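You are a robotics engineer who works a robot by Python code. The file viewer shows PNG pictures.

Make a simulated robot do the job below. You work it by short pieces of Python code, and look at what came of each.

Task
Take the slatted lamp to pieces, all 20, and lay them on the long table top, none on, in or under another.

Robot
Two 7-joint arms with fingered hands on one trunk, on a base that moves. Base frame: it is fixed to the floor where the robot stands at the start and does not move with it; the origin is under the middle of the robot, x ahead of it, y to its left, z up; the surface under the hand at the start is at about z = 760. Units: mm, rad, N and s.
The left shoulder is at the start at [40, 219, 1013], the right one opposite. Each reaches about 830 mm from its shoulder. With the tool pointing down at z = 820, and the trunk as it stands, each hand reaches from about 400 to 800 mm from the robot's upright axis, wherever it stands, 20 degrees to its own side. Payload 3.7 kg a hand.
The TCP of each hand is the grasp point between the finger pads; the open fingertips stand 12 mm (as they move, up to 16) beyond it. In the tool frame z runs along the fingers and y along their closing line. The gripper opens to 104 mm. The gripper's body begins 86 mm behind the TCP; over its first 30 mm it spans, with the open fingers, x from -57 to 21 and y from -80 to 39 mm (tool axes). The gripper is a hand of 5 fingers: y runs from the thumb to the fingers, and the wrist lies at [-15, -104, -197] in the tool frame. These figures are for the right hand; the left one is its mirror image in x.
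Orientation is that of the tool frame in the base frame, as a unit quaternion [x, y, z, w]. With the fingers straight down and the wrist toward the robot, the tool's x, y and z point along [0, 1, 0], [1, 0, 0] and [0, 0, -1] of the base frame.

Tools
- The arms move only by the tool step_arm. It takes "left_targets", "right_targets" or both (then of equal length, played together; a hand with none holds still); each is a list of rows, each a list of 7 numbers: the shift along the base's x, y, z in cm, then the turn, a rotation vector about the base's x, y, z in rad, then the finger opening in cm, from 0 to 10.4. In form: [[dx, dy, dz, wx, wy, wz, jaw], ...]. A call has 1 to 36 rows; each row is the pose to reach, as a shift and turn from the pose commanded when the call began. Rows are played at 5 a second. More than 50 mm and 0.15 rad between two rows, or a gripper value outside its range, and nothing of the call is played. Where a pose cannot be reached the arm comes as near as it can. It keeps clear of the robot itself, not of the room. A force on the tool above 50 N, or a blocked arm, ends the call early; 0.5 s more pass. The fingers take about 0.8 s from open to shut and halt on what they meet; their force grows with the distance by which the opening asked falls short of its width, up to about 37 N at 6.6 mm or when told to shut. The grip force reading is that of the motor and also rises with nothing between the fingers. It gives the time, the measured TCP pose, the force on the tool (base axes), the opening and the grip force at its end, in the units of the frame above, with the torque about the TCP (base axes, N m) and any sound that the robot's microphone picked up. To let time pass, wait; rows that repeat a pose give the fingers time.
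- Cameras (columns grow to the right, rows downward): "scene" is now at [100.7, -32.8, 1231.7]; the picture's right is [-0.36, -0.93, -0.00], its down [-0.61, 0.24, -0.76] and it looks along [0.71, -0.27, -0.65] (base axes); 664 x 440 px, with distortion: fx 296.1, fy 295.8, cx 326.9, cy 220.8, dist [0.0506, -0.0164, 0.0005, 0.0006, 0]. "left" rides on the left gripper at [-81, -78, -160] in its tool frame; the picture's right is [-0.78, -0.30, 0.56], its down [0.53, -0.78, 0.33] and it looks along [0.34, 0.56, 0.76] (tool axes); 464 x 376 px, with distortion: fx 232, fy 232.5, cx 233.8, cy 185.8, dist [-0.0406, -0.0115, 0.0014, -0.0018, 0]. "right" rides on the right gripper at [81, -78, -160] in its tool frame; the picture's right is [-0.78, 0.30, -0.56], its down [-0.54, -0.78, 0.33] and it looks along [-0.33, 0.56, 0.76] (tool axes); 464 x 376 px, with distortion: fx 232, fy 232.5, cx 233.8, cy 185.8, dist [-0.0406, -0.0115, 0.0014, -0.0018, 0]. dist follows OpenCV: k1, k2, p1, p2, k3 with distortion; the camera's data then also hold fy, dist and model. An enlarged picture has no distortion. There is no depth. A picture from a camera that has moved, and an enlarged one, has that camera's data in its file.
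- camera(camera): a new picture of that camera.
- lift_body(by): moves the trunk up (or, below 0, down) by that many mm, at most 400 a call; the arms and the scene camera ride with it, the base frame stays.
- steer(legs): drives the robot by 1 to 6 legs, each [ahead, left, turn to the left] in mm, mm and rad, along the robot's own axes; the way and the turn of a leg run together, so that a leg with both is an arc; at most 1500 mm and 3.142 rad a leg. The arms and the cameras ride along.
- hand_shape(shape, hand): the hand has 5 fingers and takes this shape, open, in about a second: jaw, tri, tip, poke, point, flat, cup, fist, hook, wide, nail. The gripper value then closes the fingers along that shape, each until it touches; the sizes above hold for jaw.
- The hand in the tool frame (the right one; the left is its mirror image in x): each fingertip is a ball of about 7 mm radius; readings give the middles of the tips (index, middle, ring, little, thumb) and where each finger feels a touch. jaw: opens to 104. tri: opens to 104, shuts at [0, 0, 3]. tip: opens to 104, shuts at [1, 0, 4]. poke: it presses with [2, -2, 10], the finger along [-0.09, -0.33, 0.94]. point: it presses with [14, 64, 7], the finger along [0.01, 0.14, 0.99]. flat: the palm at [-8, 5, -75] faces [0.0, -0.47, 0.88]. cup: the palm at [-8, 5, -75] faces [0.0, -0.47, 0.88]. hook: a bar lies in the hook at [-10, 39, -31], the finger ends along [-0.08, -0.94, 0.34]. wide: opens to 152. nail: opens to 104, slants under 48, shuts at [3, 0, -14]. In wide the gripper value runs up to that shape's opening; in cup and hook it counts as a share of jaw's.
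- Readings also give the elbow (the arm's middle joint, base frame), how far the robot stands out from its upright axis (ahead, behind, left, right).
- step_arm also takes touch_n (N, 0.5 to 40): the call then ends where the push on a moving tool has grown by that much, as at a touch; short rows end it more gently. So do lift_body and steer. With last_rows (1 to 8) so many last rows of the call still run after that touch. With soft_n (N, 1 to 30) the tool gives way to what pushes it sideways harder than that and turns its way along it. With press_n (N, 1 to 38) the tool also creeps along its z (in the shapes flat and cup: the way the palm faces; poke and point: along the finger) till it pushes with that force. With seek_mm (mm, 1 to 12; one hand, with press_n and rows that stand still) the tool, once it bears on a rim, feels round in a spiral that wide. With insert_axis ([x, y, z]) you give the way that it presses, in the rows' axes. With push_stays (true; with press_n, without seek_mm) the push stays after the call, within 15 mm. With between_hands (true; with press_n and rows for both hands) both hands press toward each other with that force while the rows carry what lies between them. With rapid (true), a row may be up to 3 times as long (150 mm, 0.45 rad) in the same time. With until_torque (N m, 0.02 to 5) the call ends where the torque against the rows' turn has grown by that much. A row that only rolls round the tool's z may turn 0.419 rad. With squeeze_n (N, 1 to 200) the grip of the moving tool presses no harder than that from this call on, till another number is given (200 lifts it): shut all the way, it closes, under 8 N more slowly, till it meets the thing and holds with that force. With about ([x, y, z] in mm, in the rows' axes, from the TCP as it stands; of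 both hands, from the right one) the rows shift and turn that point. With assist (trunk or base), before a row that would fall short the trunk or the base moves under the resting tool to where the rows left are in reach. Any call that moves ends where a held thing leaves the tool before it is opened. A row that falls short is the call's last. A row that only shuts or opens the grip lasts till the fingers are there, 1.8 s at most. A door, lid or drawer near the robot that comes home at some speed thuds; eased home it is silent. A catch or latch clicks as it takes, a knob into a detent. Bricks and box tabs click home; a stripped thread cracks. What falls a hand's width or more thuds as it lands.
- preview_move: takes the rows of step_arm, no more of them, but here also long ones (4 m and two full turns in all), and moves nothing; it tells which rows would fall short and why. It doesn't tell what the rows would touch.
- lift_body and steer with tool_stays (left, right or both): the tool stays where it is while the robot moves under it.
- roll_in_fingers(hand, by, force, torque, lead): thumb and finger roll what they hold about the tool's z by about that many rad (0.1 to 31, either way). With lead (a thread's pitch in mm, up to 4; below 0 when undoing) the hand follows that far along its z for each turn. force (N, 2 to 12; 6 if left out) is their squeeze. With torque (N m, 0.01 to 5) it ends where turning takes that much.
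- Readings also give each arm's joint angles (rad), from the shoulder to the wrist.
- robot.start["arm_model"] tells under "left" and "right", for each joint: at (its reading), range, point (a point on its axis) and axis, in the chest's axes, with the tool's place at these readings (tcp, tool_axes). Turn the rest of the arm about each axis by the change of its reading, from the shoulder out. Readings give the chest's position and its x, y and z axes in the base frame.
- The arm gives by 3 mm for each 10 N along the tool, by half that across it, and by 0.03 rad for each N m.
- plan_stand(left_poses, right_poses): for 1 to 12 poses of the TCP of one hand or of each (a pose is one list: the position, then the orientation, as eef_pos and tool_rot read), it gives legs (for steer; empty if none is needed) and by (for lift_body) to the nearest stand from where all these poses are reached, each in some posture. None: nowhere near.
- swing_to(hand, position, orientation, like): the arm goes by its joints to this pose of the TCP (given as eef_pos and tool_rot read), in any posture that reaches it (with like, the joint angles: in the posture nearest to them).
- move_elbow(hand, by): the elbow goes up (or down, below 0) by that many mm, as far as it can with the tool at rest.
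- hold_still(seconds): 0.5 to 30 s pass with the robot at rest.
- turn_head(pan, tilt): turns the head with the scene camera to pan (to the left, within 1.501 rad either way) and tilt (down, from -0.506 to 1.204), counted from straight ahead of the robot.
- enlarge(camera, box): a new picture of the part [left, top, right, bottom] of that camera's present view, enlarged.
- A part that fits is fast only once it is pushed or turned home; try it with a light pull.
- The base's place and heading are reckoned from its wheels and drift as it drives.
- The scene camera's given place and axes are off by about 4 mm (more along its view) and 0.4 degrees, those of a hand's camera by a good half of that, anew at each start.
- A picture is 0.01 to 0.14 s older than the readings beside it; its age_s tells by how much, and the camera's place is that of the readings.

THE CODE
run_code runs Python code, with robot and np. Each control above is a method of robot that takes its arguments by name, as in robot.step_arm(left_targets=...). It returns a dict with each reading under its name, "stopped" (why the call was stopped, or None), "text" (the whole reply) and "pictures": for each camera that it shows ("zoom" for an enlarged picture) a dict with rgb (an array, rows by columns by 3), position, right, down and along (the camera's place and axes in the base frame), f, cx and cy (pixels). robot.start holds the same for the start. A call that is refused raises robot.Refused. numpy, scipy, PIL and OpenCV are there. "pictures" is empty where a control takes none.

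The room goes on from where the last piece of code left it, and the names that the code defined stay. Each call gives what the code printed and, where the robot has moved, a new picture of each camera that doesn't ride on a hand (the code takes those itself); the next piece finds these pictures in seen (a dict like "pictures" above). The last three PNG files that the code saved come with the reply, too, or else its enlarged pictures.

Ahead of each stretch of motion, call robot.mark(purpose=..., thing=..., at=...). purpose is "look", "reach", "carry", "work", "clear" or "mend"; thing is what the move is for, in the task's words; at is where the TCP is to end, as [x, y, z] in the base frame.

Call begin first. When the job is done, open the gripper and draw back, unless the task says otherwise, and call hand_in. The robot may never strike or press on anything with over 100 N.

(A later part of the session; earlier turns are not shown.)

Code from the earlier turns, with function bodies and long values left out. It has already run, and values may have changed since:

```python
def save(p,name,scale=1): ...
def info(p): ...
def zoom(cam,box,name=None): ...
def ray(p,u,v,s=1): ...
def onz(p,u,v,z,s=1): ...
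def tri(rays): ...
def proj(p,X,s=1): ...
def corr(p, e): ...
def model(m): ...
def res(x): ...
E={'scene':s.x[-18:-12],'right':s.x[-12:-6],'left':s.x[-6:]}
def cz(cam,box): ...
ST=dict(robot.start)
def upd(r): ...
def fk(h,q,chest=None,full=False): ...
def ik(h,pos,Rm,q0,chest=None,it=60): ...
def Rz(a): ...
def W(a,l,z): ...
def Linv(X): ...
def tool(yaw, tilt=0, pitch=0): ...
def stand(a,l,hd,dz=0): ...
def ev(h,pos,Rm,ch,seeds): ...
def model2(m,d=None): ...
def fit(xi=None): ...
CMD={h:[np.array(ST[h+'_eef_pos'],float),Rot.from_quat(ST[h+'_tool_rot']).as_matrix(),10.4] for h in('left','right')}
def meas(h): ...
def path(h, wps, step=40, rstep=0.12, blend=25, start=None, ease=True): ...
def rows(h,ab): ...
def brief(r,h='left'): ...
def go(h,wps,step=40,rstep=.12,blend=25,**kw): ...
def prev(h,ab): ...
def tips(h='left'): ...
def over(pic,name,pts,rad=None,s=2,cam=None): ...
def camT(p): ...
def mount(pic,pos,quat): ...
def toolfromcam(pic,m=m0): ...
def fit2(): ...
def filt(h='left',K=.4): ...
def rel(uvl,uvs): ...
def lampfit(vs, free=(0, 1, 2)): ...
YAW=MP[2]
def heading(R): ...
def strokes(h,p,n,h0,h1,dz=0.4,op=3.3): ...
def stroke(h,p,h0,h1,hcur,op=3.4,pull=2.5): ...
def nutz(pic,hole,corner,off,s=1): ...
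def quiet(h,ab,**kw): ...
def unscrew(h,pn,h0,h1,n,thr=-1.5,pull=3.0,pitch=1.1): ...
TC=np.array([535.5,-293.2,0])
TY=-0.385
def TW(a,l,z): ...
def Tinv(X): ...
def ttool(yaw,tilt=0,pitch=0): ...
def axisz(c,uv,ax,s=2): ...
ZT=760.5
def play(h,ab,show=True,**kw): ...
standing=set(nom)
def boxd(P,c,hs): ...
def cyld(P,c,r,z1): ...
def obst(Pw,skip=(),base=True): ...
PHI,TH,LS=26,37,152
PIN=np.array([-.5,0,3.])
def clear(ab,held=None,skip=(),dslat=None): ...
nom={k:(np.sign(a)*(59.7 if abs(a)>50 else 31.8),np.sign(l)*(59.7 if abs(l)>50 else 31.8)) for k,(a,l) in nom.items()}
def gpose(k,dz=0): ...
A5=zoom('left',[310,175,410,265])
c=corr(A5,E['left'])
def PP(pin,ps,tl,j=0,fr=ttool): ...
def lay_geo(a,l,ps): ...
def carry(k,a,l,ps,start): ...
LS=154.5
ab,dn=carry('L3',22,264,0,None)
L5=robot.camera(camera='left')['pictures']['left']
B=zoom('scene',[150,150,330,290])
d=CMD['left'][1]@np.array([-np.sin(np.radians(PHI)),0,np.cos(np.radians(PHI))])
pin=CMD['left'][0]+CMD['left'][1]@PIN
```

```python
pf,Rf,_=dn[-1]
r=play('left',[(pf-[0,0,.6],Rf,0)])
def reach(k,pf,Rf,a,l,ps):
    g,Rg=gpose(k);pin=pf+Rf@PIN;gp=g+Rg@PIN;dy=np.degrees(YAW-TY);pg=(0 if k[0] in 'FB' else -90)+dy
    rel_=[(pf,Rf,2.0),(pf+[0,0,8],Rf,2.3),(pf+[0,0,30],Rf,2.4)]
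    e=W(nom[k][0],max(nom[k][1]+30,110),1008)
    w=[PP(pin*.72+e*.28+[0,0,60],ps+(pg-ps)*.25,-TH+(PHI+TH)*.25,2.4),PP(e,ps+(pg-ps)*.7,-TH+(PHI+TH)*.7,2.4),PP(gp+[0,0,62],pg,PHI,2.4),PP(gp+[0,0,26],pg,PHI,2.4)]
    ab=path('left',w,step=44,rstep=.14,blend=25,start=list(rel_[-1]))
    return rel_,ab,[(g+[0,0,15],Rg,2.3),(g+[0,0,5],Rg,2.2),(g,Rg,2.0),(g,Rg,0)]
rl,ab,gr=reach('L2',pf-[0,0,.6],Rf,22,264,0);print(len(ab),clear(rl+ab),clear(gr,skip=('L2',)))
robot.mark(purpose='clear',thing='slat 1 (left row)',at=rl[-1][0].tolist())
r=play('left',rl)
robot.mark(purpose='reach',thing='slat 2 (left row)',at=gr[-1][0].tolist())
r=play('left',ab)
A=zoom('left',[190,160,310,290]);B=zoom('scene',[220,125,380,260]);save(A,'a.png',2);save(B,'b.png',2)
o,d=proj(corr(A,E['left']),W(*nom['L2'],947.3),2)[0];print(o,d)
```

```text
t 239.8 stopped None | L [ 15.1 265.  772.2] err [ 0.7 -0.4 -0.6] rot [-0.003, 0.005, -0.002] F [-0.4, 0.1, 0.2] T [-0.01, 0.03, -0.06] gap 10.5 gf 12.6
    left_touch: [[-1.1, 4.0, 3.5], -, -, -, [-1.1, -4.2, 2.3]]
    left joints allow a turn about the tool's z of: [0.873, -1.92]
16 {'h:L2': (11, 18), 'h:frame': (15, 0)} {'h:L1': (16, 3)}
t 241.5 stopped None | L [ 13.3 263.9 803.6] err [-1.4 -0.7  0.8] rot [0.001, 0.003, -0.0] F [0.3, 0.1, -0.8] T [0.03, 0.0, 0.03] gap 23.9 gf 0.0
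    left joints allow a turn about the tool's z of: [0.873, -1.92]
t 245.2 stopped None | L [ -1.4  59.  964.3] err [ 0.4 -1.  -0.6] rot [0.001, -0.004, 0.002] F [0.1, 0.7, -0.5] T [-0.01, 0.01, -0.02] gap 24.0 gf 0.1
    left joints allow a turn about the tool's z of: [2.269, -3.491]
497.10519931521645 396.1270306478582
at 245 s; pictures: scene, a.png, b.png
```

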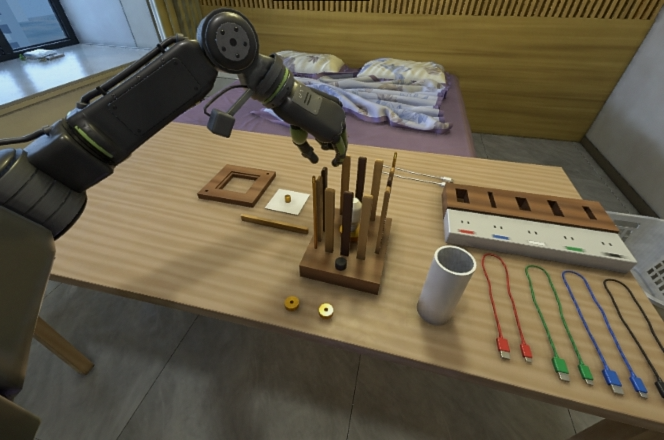

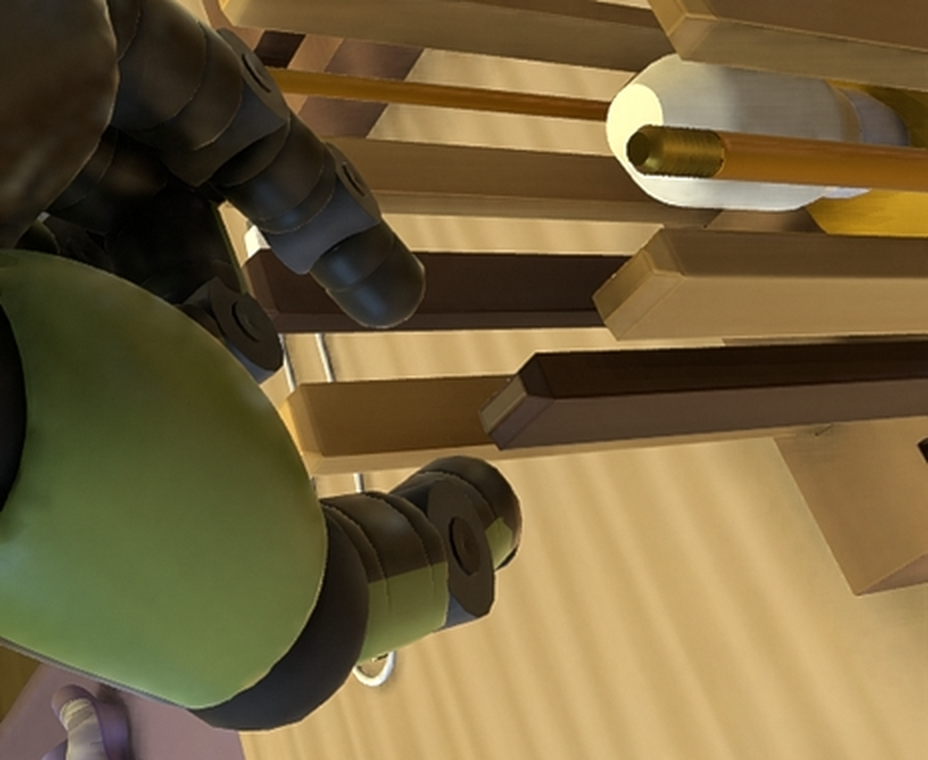

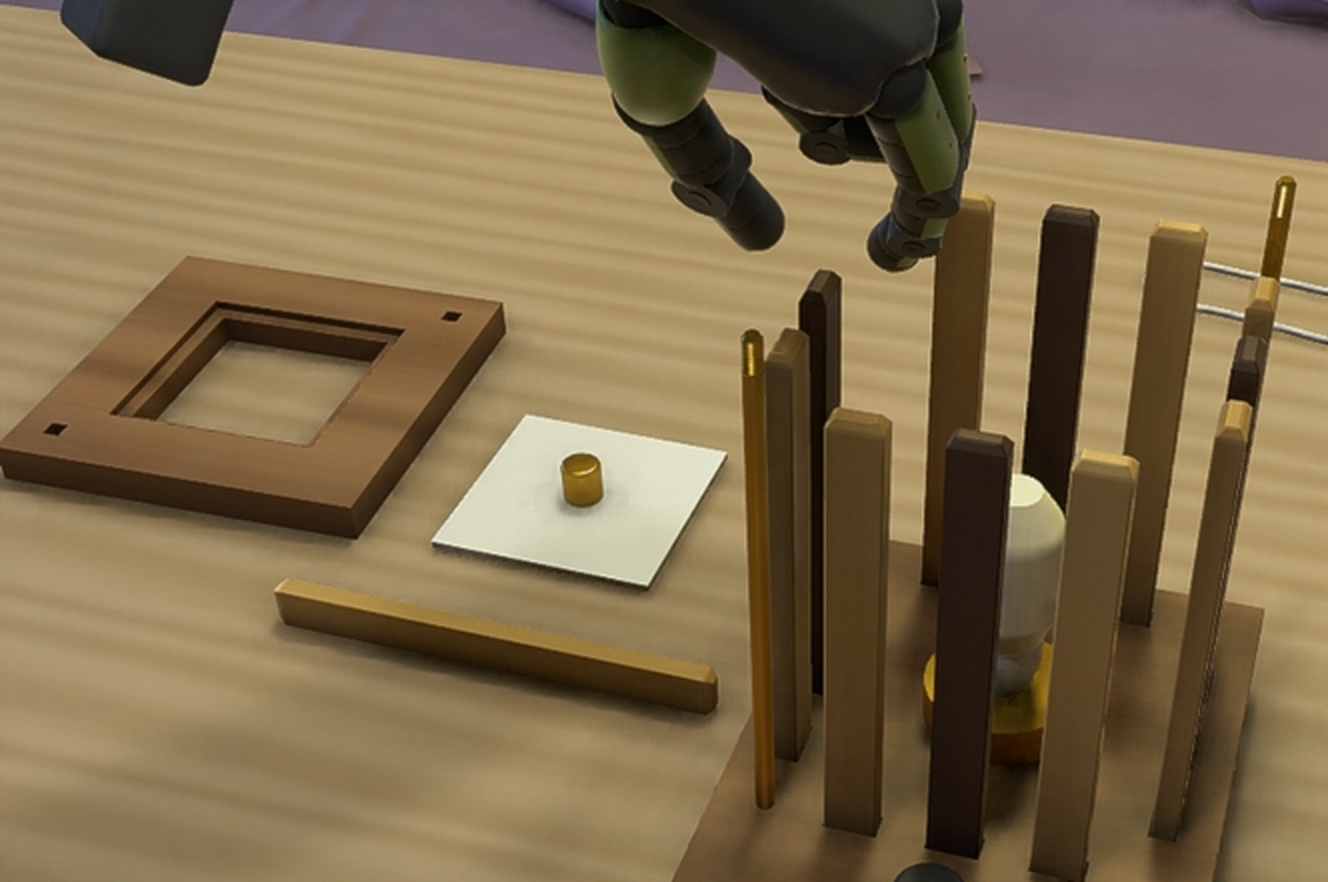

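```python
order=['L3','L2','L1','R1','R2','R3','F1','F2','F3','B1','B2','B3']
rowname={'L':'left row','R':'right row','F':'front row','B':'back row'}
spots=[(a,264,0) for a in (22,-17,-56,-95,-134,-171)]+[(a,450,15) for a in (10,-26,-62,-98,-134,-170)]
def nm(i): return f'slat {i+1} ({rowname[order[i][0]]})'
def plan(i):
    k=order[i];g,Rg=gpose(k);up=[(g+[0,0,z],Rg,0) for z in (5,15,28)]
    ab,dn=carry(k,*spots[i],list(up[-1]))
    dn=dn[:-1]+[(dn[-1][0]-[0,0,.8],dn[-1][1],0)]
    return up,ab,dn
def cycle(i,nxt=True):
    k=order[i];g,Rg=gpose(k)
    r=play('left',[(g+[0,0,15],Rg,2.3),(g+[0,0,5],Rg,2.2),(g,Rg,2.0),(g,Rg,0)],squeeze_n=12)
    t=r.get('left_touch')
    if r['stopped'] or not t or t[0] is None or t[4] is None or abs(t[0][1]-t[4][1]-8)>3.5: print('CHECK grasp');return False
    up,ab,dn=plan(i);standing.discard(k)
    robot.mark(purpose='carry',thing=nm(i),at=dn[-1][0].tolist())
    r=play('left',up+ab+dn);t=r.get('left_touch')
    if r['stopped'] or not t or t[0] is None or t[4] is None or np.linalg.norm(r['left_contact_force'])>6: print('CHECK lay');return False
    if not nxt: return True
    rl,ab,gr=reach(order[i+1],dn[-1][0],dn[-1][1],*spots[i])
    robot.mark(purpose='clear',thing=nm(i),at=rl[-1][0].tolist())
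    r=play('left',rl,show=False)
    robot.mark(purpose='reach',thing=nm(i+1),at=gr[-1][0].tolist())
    r=play('left',ab)
    return not r['stopped']
def look(k):
    A=zoom('left',[190,160,310,290]);over(corr(A,E['left']),'a.png',[W(*nom[k],947.3)])
    save(zoom('scene',[120,130,420,330]),'b.png',2)
# dry run of all remaining paths
sv=set(standing)
for i in range(1,12):
    up,ab,dn=plan(i);standing.discard(order[i]);c1=clear(ab+dn,held=True)
    q=[1.609,0.649,-1.162,1.311,1.782,-1.286,-1.077] if order[i][0] in 'LR' else [1.869,0.559,-1.417,1.78,1.286,-1.587,1.173];mm=9;ee=0
    for p_,R_,_ in up+ab+dn:
        q,ep,er,mg,el=ik('left',p_,R_,q,it=25);mm=min(mm,mg);ee=max(ee,ep)
    c2=None
    if i<11:
        rl,ab2,gr=reach(order[i+1],dn[-1][0],dn[-1][1],*spots[i]);c2=(len(ab2),clear(rl+ab2))
    print(order[i],len(up+ab+dn),round(mm,2),round(ee,1),c1,c2)
standing=sv
```

```text
L2 26 0.69 0.0 {'s:L1': (16, 0), 's:base': (18, 15)} (16, {'h:F1': (20, 18), 'h:L1': (11, 18), 'h:rod1': (21, 18)})
L1 26 0.7 0.0 {'h:rod1': (21, 0), 's:rod1': (19, 0), 's:base': (17, 15)} (16, {'h:F3': (19, 18), 'h:R1': (11, 18)})
R1 28 0.59 0.0 {'s:F3': (16, 2), 's:F2': (19, 3), 's:R2': (16, 1), 's:rod1': (21, 6), 's:bulb': (19, 4), 's:base': (16, 17)} (16, {'h:R2': (11, 18)})
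R2 28 0.56 0.0 {'s:R3': (16, 1), 's:bulb': (16, 3)} (16, {'h:R3': (11, 18), 'h:B3': (20, 18)})
R3 28 0.45 0.0 {'s:B2': (19, 3), 's:B3': (16, 2), 's:rod2': (19, 1), 's:bulb': (19, 4)} (11, {'h:F1': (11, 13)})
F1 23 0.34 0.0 {'s:F2': (16, 0), 's:rod1': (18, 0), 's:frame': (11, 13)} (14, {'h:F2': (11, 16)})
F2 24 0.34 0.0 {'s:F3': (16, 0), 's:sw': (16, 0)} (15, {'h:F3': (11, 17)})
F3 24 0.35 0.0 {'s:sw': (21, 1)} (14, {'h:B1': (11, 16)})
B1 23 0.41 0.0 {} (15, {'h:B2': (11, 17)})
B2 24 0.33 0.0 {} (16, {'h:B3': (11, 18), 'h:rod2': (20, 18)})
B3 25 0.42 0.0 {} None
at 245 s; pictures: none, as the robot has not moved
```

```python
ok=cycle(1);print(ok);look('L1')
```

```text
t 248.2 stopped None | L [ -1.7  59.3 939.9] err [ 0.2 -0.6  1. ] rot [-0.001, -0.003, 0.006] F [1.0, 0.2, 2.2] T [-0.04, 0.05, 0.11] gap 3.4 gf 12.1
    left_touch: [[-8.0, 2.0, 3.7], -, -, -, [-3.5, -4.6, 3.1]]
    left joints allow a turn about the tool's z of: [2.269, -3.491]
t 254.6 stopped None | L [-24.2 264.4 772.6] err [0.7 0.3 0. ] rot [-0.003, 0.006, 0.001] F [-0.1, 0.3, 0.2] T [-0.06, 0.01, 0.03] gap 2.3 gf 12.4
    left_touch: [[-1.6, 3.9, 4.0], -, -, -, [-1.5, -3.9, 3.1]]
    left joints allow a turn about the tool's z of: [1.222, -2.443]
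t 260.5 stopped None | L [-33.6  58.4 965.6] err [-0.2 -1.3  0.7] rot [-0.004, -0.001, 0.001] F [0.5, 0.3, 0.0] T [0.02, 0.0, -0.02] gap 23.1 gf 0.0
    left joints allow a turn about the tool's z of: [2.443, -3.316]
True
at 261 s; pictures: scene, a.png, b.png
```

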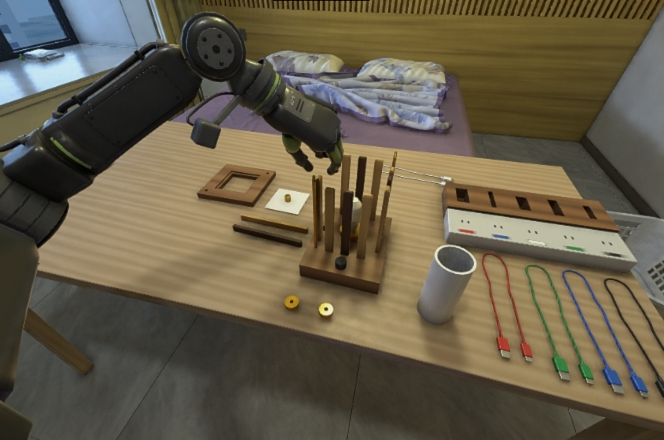

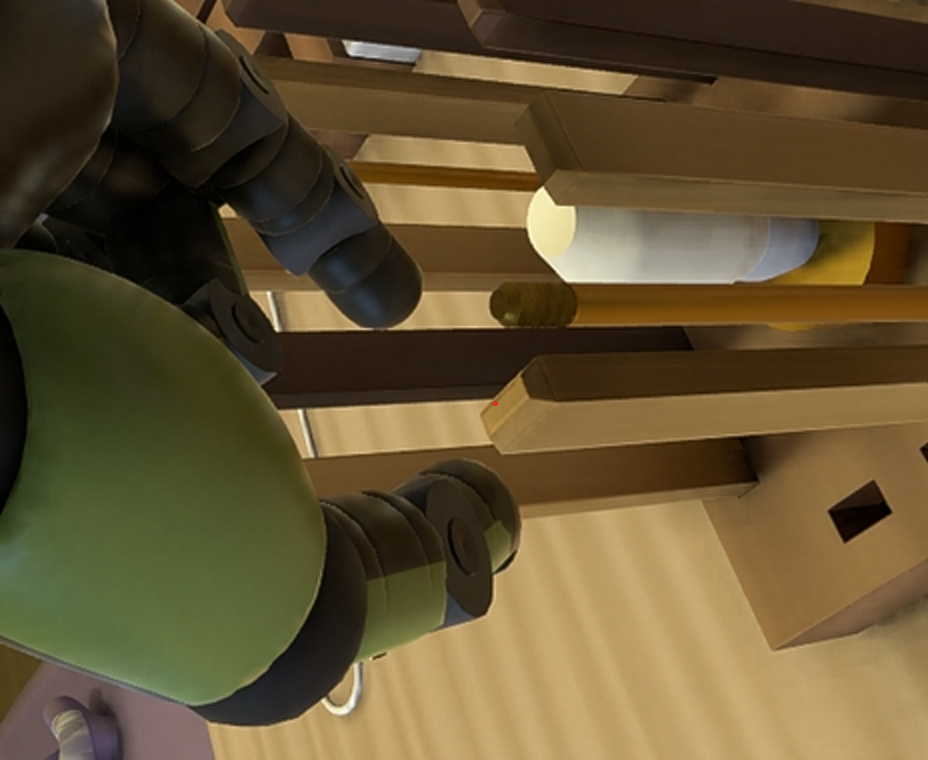

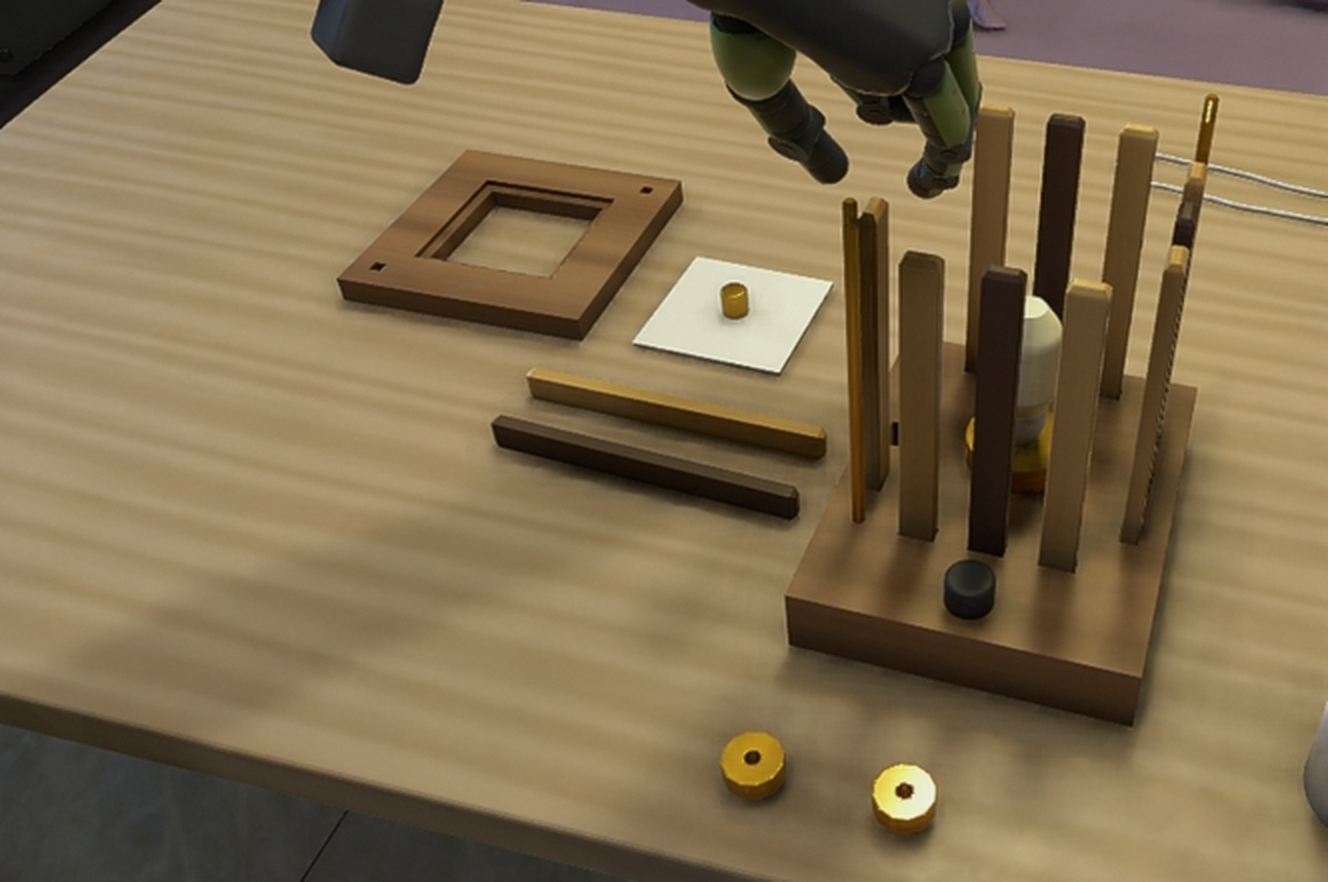

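```python
def gpose(k,dz=0):
    R_=tool(0 if k[0] in 'FB' else -90,PHI);n=R_@np.array([np.cos(np.radians(PHI)),0,np.sin(np.radians(PHI))])
    return W(*nom[k],935.5+dz)+0.2*n-R_@PIN,R_
def grasp(i):
    k=order[i];g,Rg=gpose(k)
    r=play('left',[(g+[0,0,15],Rg,2.3),(g+[0,0,5],Rg,2.0),(g,Rg,1.5),(g,Rg,0)],squeeze_n=12)
    t=r.get('left_touch')
    return not(r['stopped'] or not t or t[0] is None or t[4] is None or abs(t[0][1]-t[4][1]-8)>3 or abs(t[0][0]-t[4][0])>5)
ok=grasp(2);print(ok,ST['left_fingertips'])
save(zoom('left',[205,175,305,275]),'a.png',2);save(zoom('scene',[290,150,350,200]),'b.png',2)
```

```text
t 262.4 stopped None | L [-33.2  59.9 938.7] err [-0.5  0.5  0.3] rot [-0.004, -0.001, 0.001] F [0.7, 0.5, 0.6] T [-0.01, 0.01, 0.0] gap 3.8 gf 11.9
    left_touch: [[-1.4, 3.7, 3.6], -, -, -, [0.1, -5.8, 2.7]]
    left joints allow a turn about the tool's z of: [2.443, -3.316]
True [[-1.6, 7.2, 3.7], [8.9, -4.3, -49.0], [25.6, -6.9, -56.7], [36.6, -7.7, -63.2], [0.0, -10.1, 3.2]]
at 262 s; pictures: scene, a.png, b.png
```

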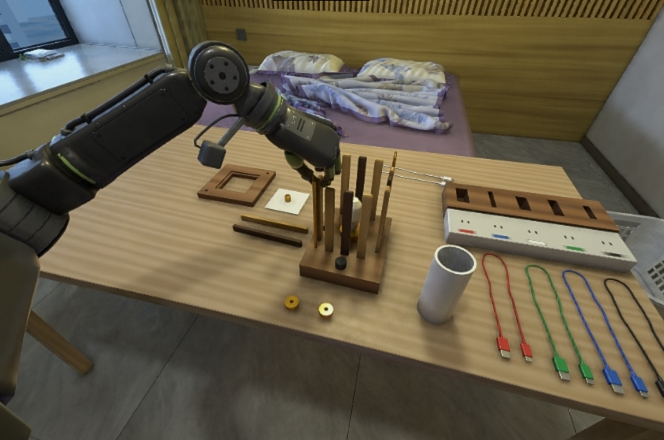

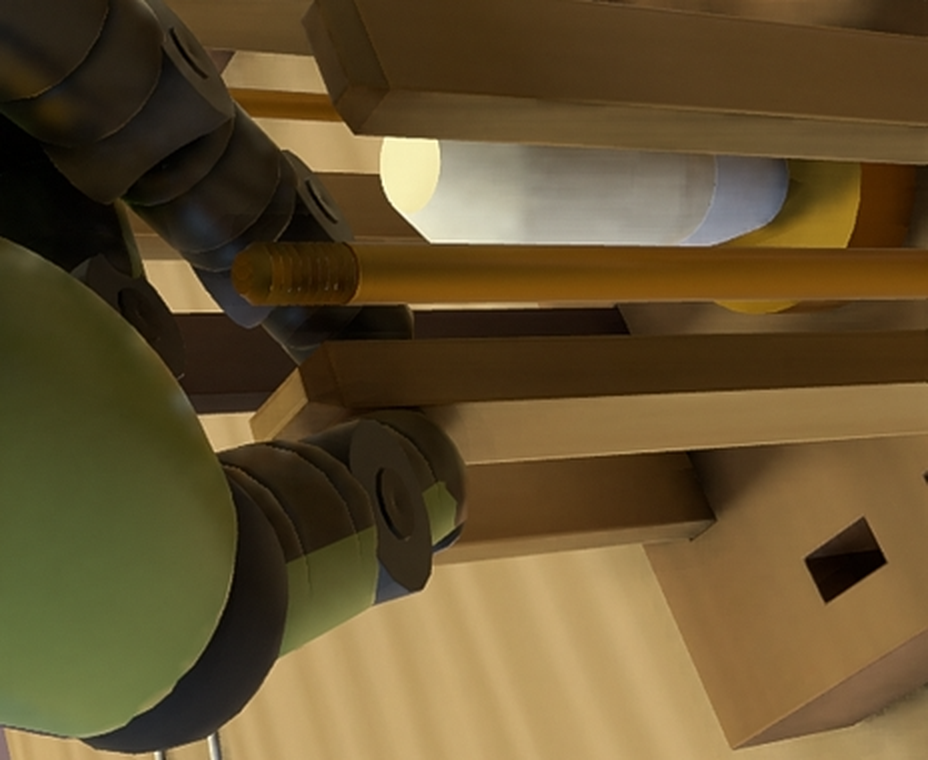

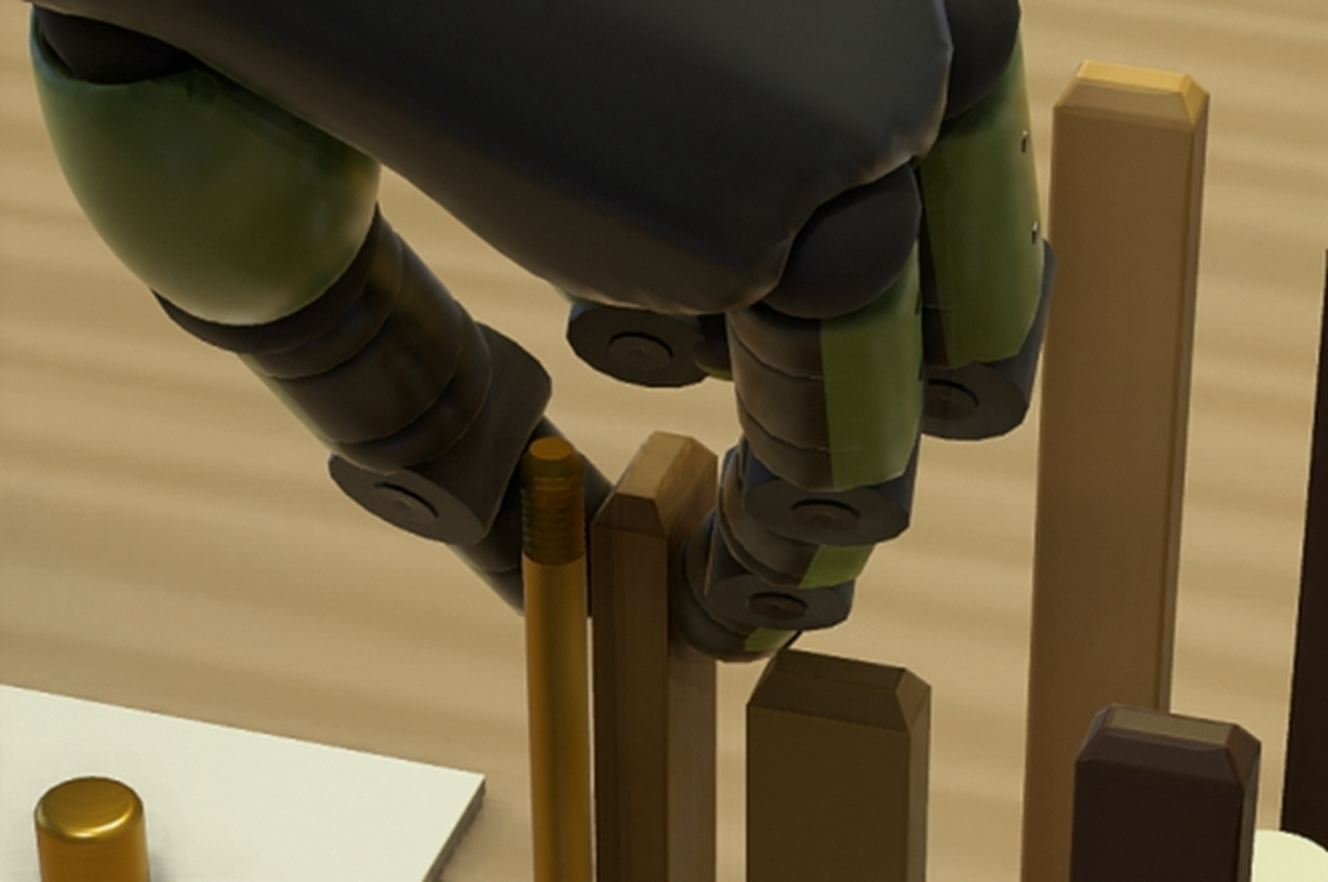

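```python
def lay(i,nxt=True):
    k=order[i];up,ab,dn=plan(i);standing.discard(k)
    robot.mark(purpose='carry',thing=nm(i),at=dn[-1][0].tolist())
    r=play('left',up+ab+dn);t=r.get('left_touch')
    if r['stopped'] or not t or t[0] is None or t[4] is None or np.linalg.norm(r['left_contact_force'])>6: print('CHECK lay');return False
    if not nxt: return True
    rl,ab,gr=reach(order[i+1],dn[-1][0],dn[-1][1],*spots[i])
    robot.mark(purpose='clear',thing=nm(i),at=rl[-1][0].tolist())
    r=play('left',rl,show=False)
    robot.mark(purpose='reach',thing=nm(i+1),at=gr[-1][0].tolist())
    r=play('left',ab)
    return not r['stopped']
ok=lay(2);print(ok);look('R1')
```

```text
t 268.7 stopped None | L [-62.  261.9 772.6] err [ 1.2 -1.4  0. ] rot [0.001, 0.002, 0.005] F [1.0, 0.1, 0.0] T [-0.03, 0.04, -0.01] gap 2.5 gf 11.5
    left_touch: [[-1.1, 3.2, 3.5], -, -, -, [-1.1, -4.0, 3.0]]
    left joints allow a turn about the tool's z of: [1.571, -2.618]
t 274.7 stopped None | L [-31.9 -59.  965.7] err [0.8 0.4 1.3] rot [0.002, 0.002, 0.004] F [-0.4, -0.2, -1.1] T [-0.01, 0.03, 0.03] gap 24.9 gf 0.0
    left joints allow a turn about the tool's z of: [2.443, -3.316]
True
at 275 s; pictures: scene, a.png, b.png
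```

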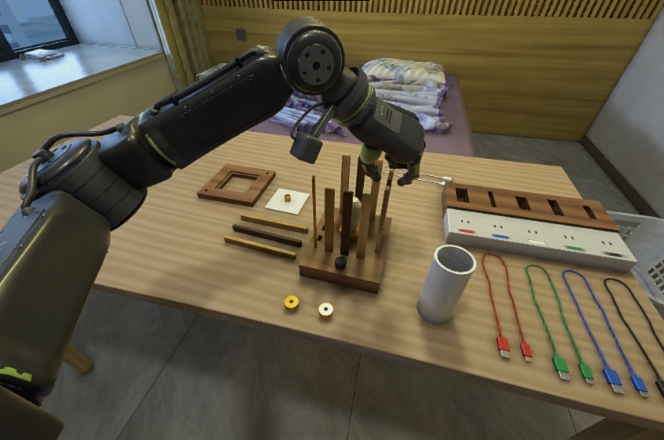

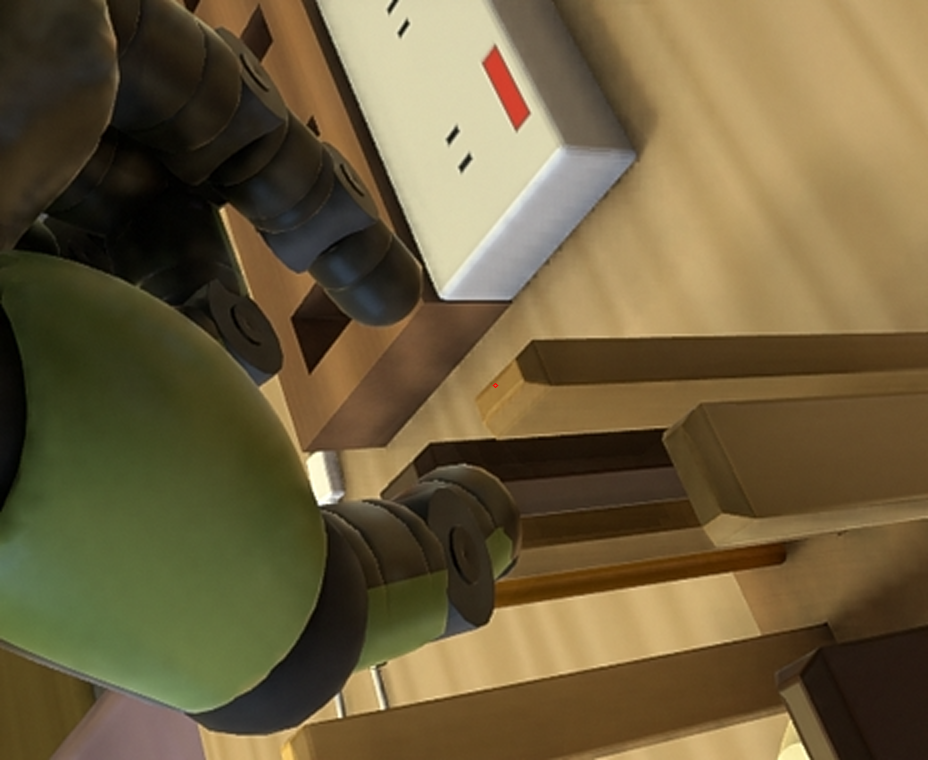

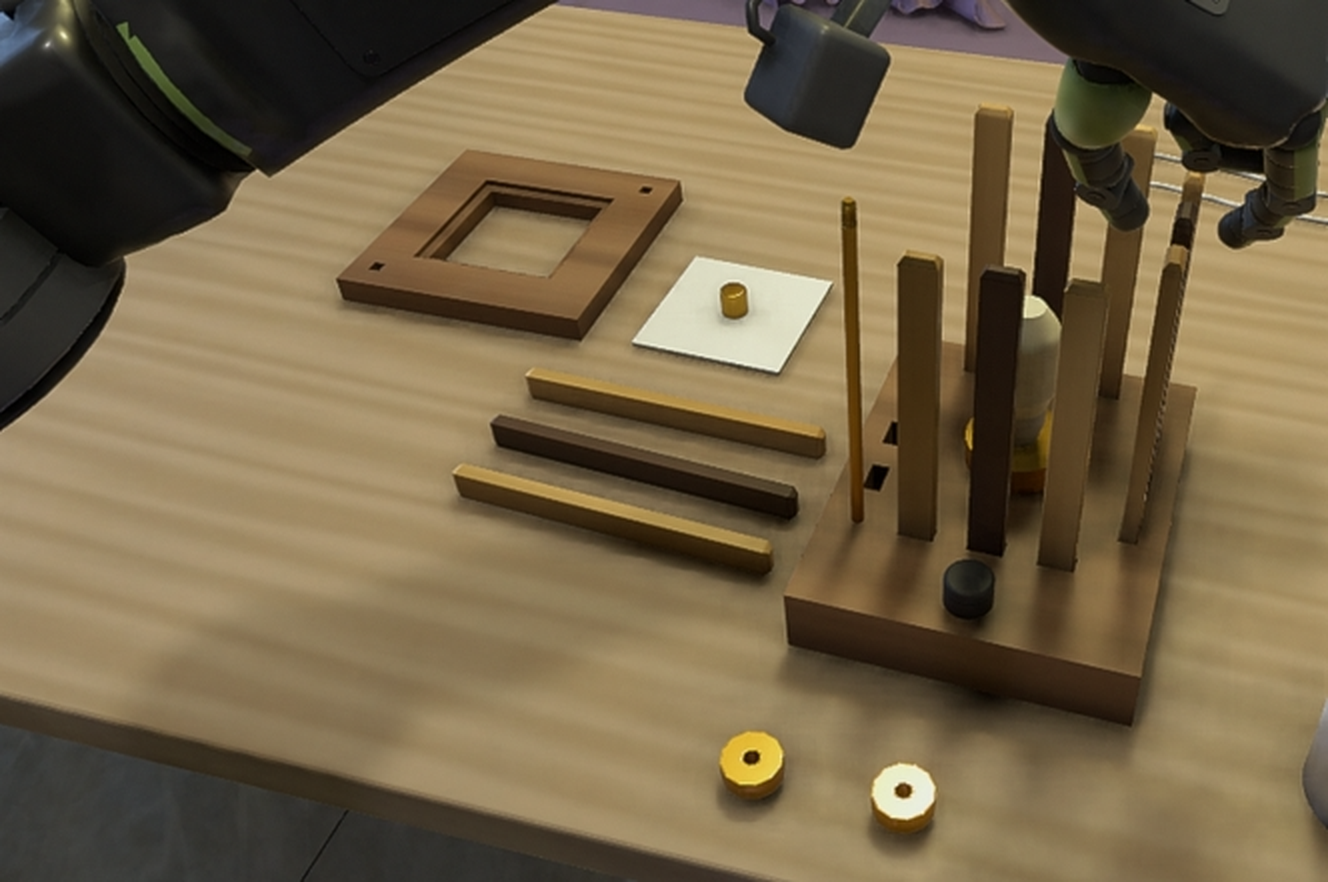

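```python
for k in ('R1','R2','R3'): nom[k]=(nom[k][0],-60.7)
_carry=carry
def carry(k,a,l,ps,start):
    if k[0]!='R': return _carry(k,a,l,ps,start)
    arc,fin,u=lay_geo(a,l,ps);el=90-PHI-TH;top=arc(el);ga,gl=nom[k];dy=np.degrees(YAW-TY)
    w=[PP(W(ga,gl,1030),-90+dy,PHI),PP(W(ga*.9,gl+10,1082),-84,PHI),PP(W(ga*.6,40,1080),-62,PHI),PP(W(ga*.4-10,155,1045),-36,14),PP((W(0,175,1030)+top+[0,0,30])/2+TW(0,22,0)-TW(0,0,0),-14,-14),PP(top+[0,0,32],ps,-TH),PP(top+[0,0,10],ps,-TH)]
    ab=path('left',w,step=42,rstep=.135,blend=25,start=start)
    return ab,[PP(arc(e),ps,-TH) for e in (el,el*.74,el*.47,el*.22)]+[PP(fin+[0,0,1.5],ps,-TH),PP(fin,ps,-TH)]
sv=set(standing)
for i in (3,4,5):
    up,ab,dn=plan(i);standing.discard(order[i]);print(len(up+ab+dn),clear(ab+dn,held=True))
standing=sv
ok=grasp(3) and lay(3);print(ok);look('R2')
```

```text
28 {'s:F3': (21, 2), 's:R2': (14, 2), 's:base': (16, 17)}
28 {'s:R3': (16, 1)}
28 {'s:B3': (21, 2), 's:rod2': (18, 0)}
t 276.7 stopped None | L [-33.1 -59.8 938.6] err [-0.2  1.1  0.2] rot [0.002, 0.002, 0.004] F [0.6, -1.1, 0.5] T [-0.01, -0.01, 0.0] gap 2.2 gf 12.3
    left_touch: [[-1.4, 3.1, 4.3], -, -, -, [-0.9, -4.2, 2.8]]
    left joints allow a turn about the tool's z of: [2.443, -3.142]
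t 283.2 stopped None | L [-102.3  262.4  773.6] err [0.7 0.7 1. ] rot [0.001, 0.001, 0.003] F [0.5, -0.2, -0.6] T [-0.05, 0.0, -0.01] gap 1.9 gf 11.5
    left_touch: [[-0.5, 3.4, 3.7], -, -, -, [-0.6, -4.8, 2.6]]
    left joints allow a turn about the tool's z of: [1.92, -3.142]
t 289.2 stopped None | L [  0.  -61.3 964.8] err [ 0.4 -0.8  0.4] rot [0.005, -0.0, 0.001] F [-0.1, 0.4, 0.5] T [-0.02, 0.01, 0.01] gap 23.6 gf 0.1
    left joints allow a turn about the tool's z of: [2.269, -3.491]
True
at 289 s; pictures: scene, a.png, b.png
```

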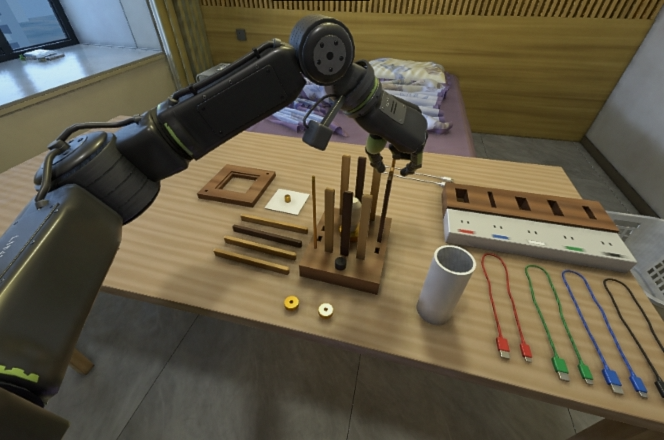

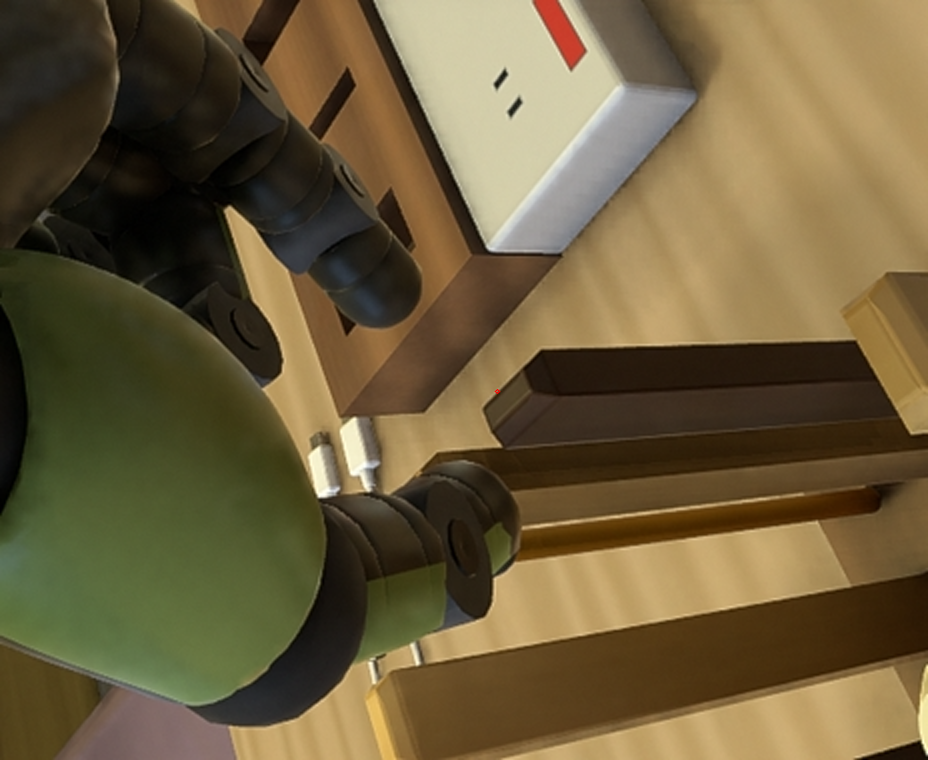

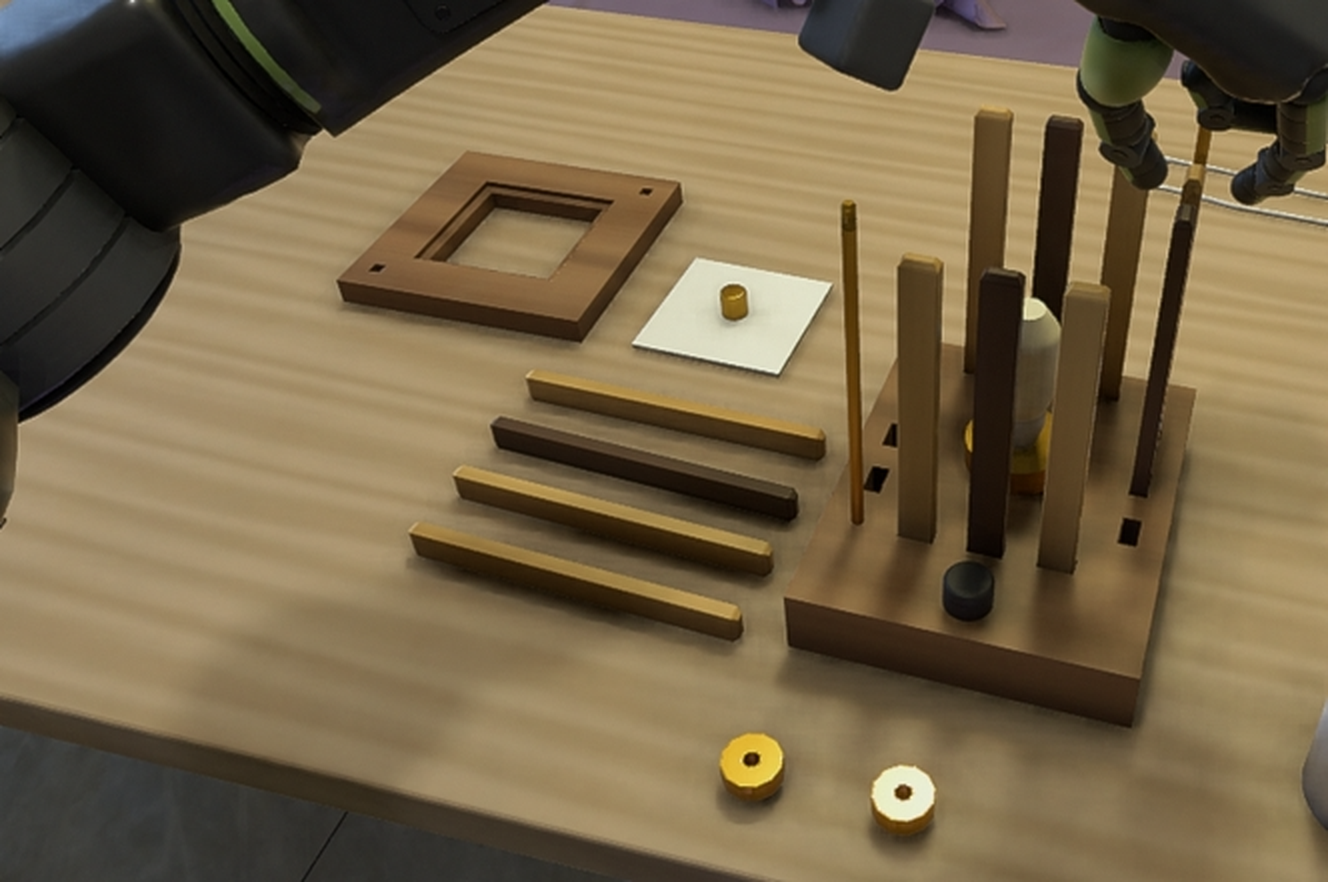

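```python
_obst=obst
def obst(Pw,skip=(),base=True):
    D=_obst(Pw,skip,base);Pt=(Pw-TC)@Rz(TY)
    D['nut1']=cyld(Pt,np.array([-175,75]),14,775);D['nut2']=cyld(Pt,np.array([-175,12]),14,775)
    for i,k in enumerate(order):
        if k not in standing and k not in skip:
            a,l,ps=spots[i];Pq=(Pt-[a,l,0])@Rz(np.radians(ps-1.5));D['laid'+k]=boxd(Pq,np.array([0,-71,768.5]),np.array([4,84,8]))
    return D
sv=set(standing)
for i in range(4,12):
    up,ab,dn=plan(i);standing.discard(order[i]);c2=None
    if i<11:
        rl,ab2,gr=reach(order[i+1],dn[-1][0],dn[-1][1],*spots[i]);c2=clear(rl[1:]+ab2,skip=(order[i],))
    print(order[i],clear(ab+dn,held=True,skip=(order[i],)),c2)
standing=sv
```

```text
R2 {'h:laidR1': (4, 24), 's:R3': (16, 1)} {'h:R3': (11, 17), 'h:B3': (19, 17), 'h:rod2': (21, 17), 'h:laidR1': (10, 0)}
R3 {'h:laidR2': (2, 24), 's:B3': (21, 2), 's:rod2': (18, 0), 's:nut1': (9, 18), 's:laidR2': (21, 18)} {'h:F1': (11, 12), 'h:rod1': (21, 12), 'h:laidR2': (8, 0)}
F1 {'s:F2': (17, 0), 's:rod1': (18, 0), 's:frame': (11, 13), 's:laidL3': (21, 11)} {'h:F2': (11, 15)}
F2 {'h:laidF1': (2, 20), 's:F3': (17, 0), 's:sw': (16, 0), 's:laidL3': (12, 14), 's:laidF1': (19, 15)} {'h:F3': (11, 16), 'h:laidF1': (6, 0)}
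F3 {'h:laidF2': (2, 20), 's:laidL2': (12, 14), 's:laidF2': (19, 15)} {'h:B1': (11, 15), 'h:laidF2': (6, 0)}
B1 {'h:laidF3': (2, 19), 's:laidL1': (12, 13), 's:laidF3': (19, 14)} {'h:B2': (11, 16), 'h:laidF3': (6, 0)}
B2 {'h:laidB1': (2, 20), 's:laidR1': (12, 14), 's:laidB1': (19, 15)} {'h:B3': (11, 17), 'h:rod2': (21, 17), 'h:laidB1': (6, 0)}
B3 {'h:laidB2': (2, 21), 's:laidR2': (12, 15), 's:laidB2': (19, 16)} None
at 289 s; pictures: none, as the robot has not moved
```

```python
spots=[(a,264,0) for a in (22,-17,-56,-95,-134,-173)]+[(a,457,15) for a in (16,-23.5,-63,-102.5,-142,-181)]
ok=grasp(4) and lay(4);print(ok)
if ok: ok=grasp(5) and lay(5);print(ok)
look('F1')
```

```text
t 291.1 stopped None | L [  0.7 -60.8 938.8] err [ 1.2 -0.6  0.4] rot [0.005, -0.0, 0.001] F [0.4, 0.5, 0.8] T [-0.03, 0.0, 0.0] gap 6.2 gf 11.7
    left_touch: [[-2.2, 4.0, 3.7], -, -, -, [-1.8, -4.7, 1.3]]
    left joints allow a turn about the tool's z of: [2.269, -3.491]
t 297.7 stopped None | L [-141.2  260.3  772.8] err [ 0.4 -0.2  0.2] rot [-0.002, 0.0, -0.002] F [-0.8, 0.2, 0.8] T [-0.03, 0.01, -0.01] gap 4.6 gf 11.9
    left_touch: [[-0.8, 4.2, 4.8], -, -, -, [0.1, -3.5, 3.2]]
    left joints allow a turn about the tool's z of: [0.0, 0.0]
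t 303.6 stopped None | L [ 30.2 -62.1 965.4] err [-1.4 -0.9  1. ] rot [-0.002, -0.002, 0.001] F [-0.7, -1.0, -0.4] T [-0.03, -0.01, 0.0] gap 24.8 gf 0.1
    left joints allow a turn about the tool's z of: [1.222, -3.84]
True
t 305.8 stopped None | L [ 31.8 -60.7 938.1] err [ 0.6 -0.3 -0.3] rot [0.001, -0.002, 0.004] F [0.6, 1.0, -0.4] T [-0.02, 0.01, -0.01] gap 5.2 gf 11.5
    left_touch: [[-0.8, 3.7, 3.8], -, -, -, [-0.4, -4.6, 2.9]]
    left joints allow a turn about the tool's z of: [1.222, -4.014]
t 312.3 stopped None | L [-180.3  259.6  772.9] err [0.5 0.2 0.3] rot [0.0, 0.003, 0.004] F [0.4, -0.9, 0.7] T [-0.07, 0.03, -0.04] gap 5.2 gf 11.9
    left_touch: [[-0.6, 3.7, 4.2], -, -, -, [-0.8, -4.4, 2.7]]
    left joints allow a turn about the tool's z of: [0.0, 0.0]
t 316.7 stopped None | L [-58.3  29.7 964.7] err [ 0.7 -1.8  0.3] rot [0.002, -0.001, 0.004] F [0.0, -0.2, -0.4] T [0.0, 0.02, 0.02] gap 24.2 gf 0.0
    left joints allow a turn about the tool's z of: [2.269, -1.745]
True
at 317 s; pictures: scene, a.png, b.png
```

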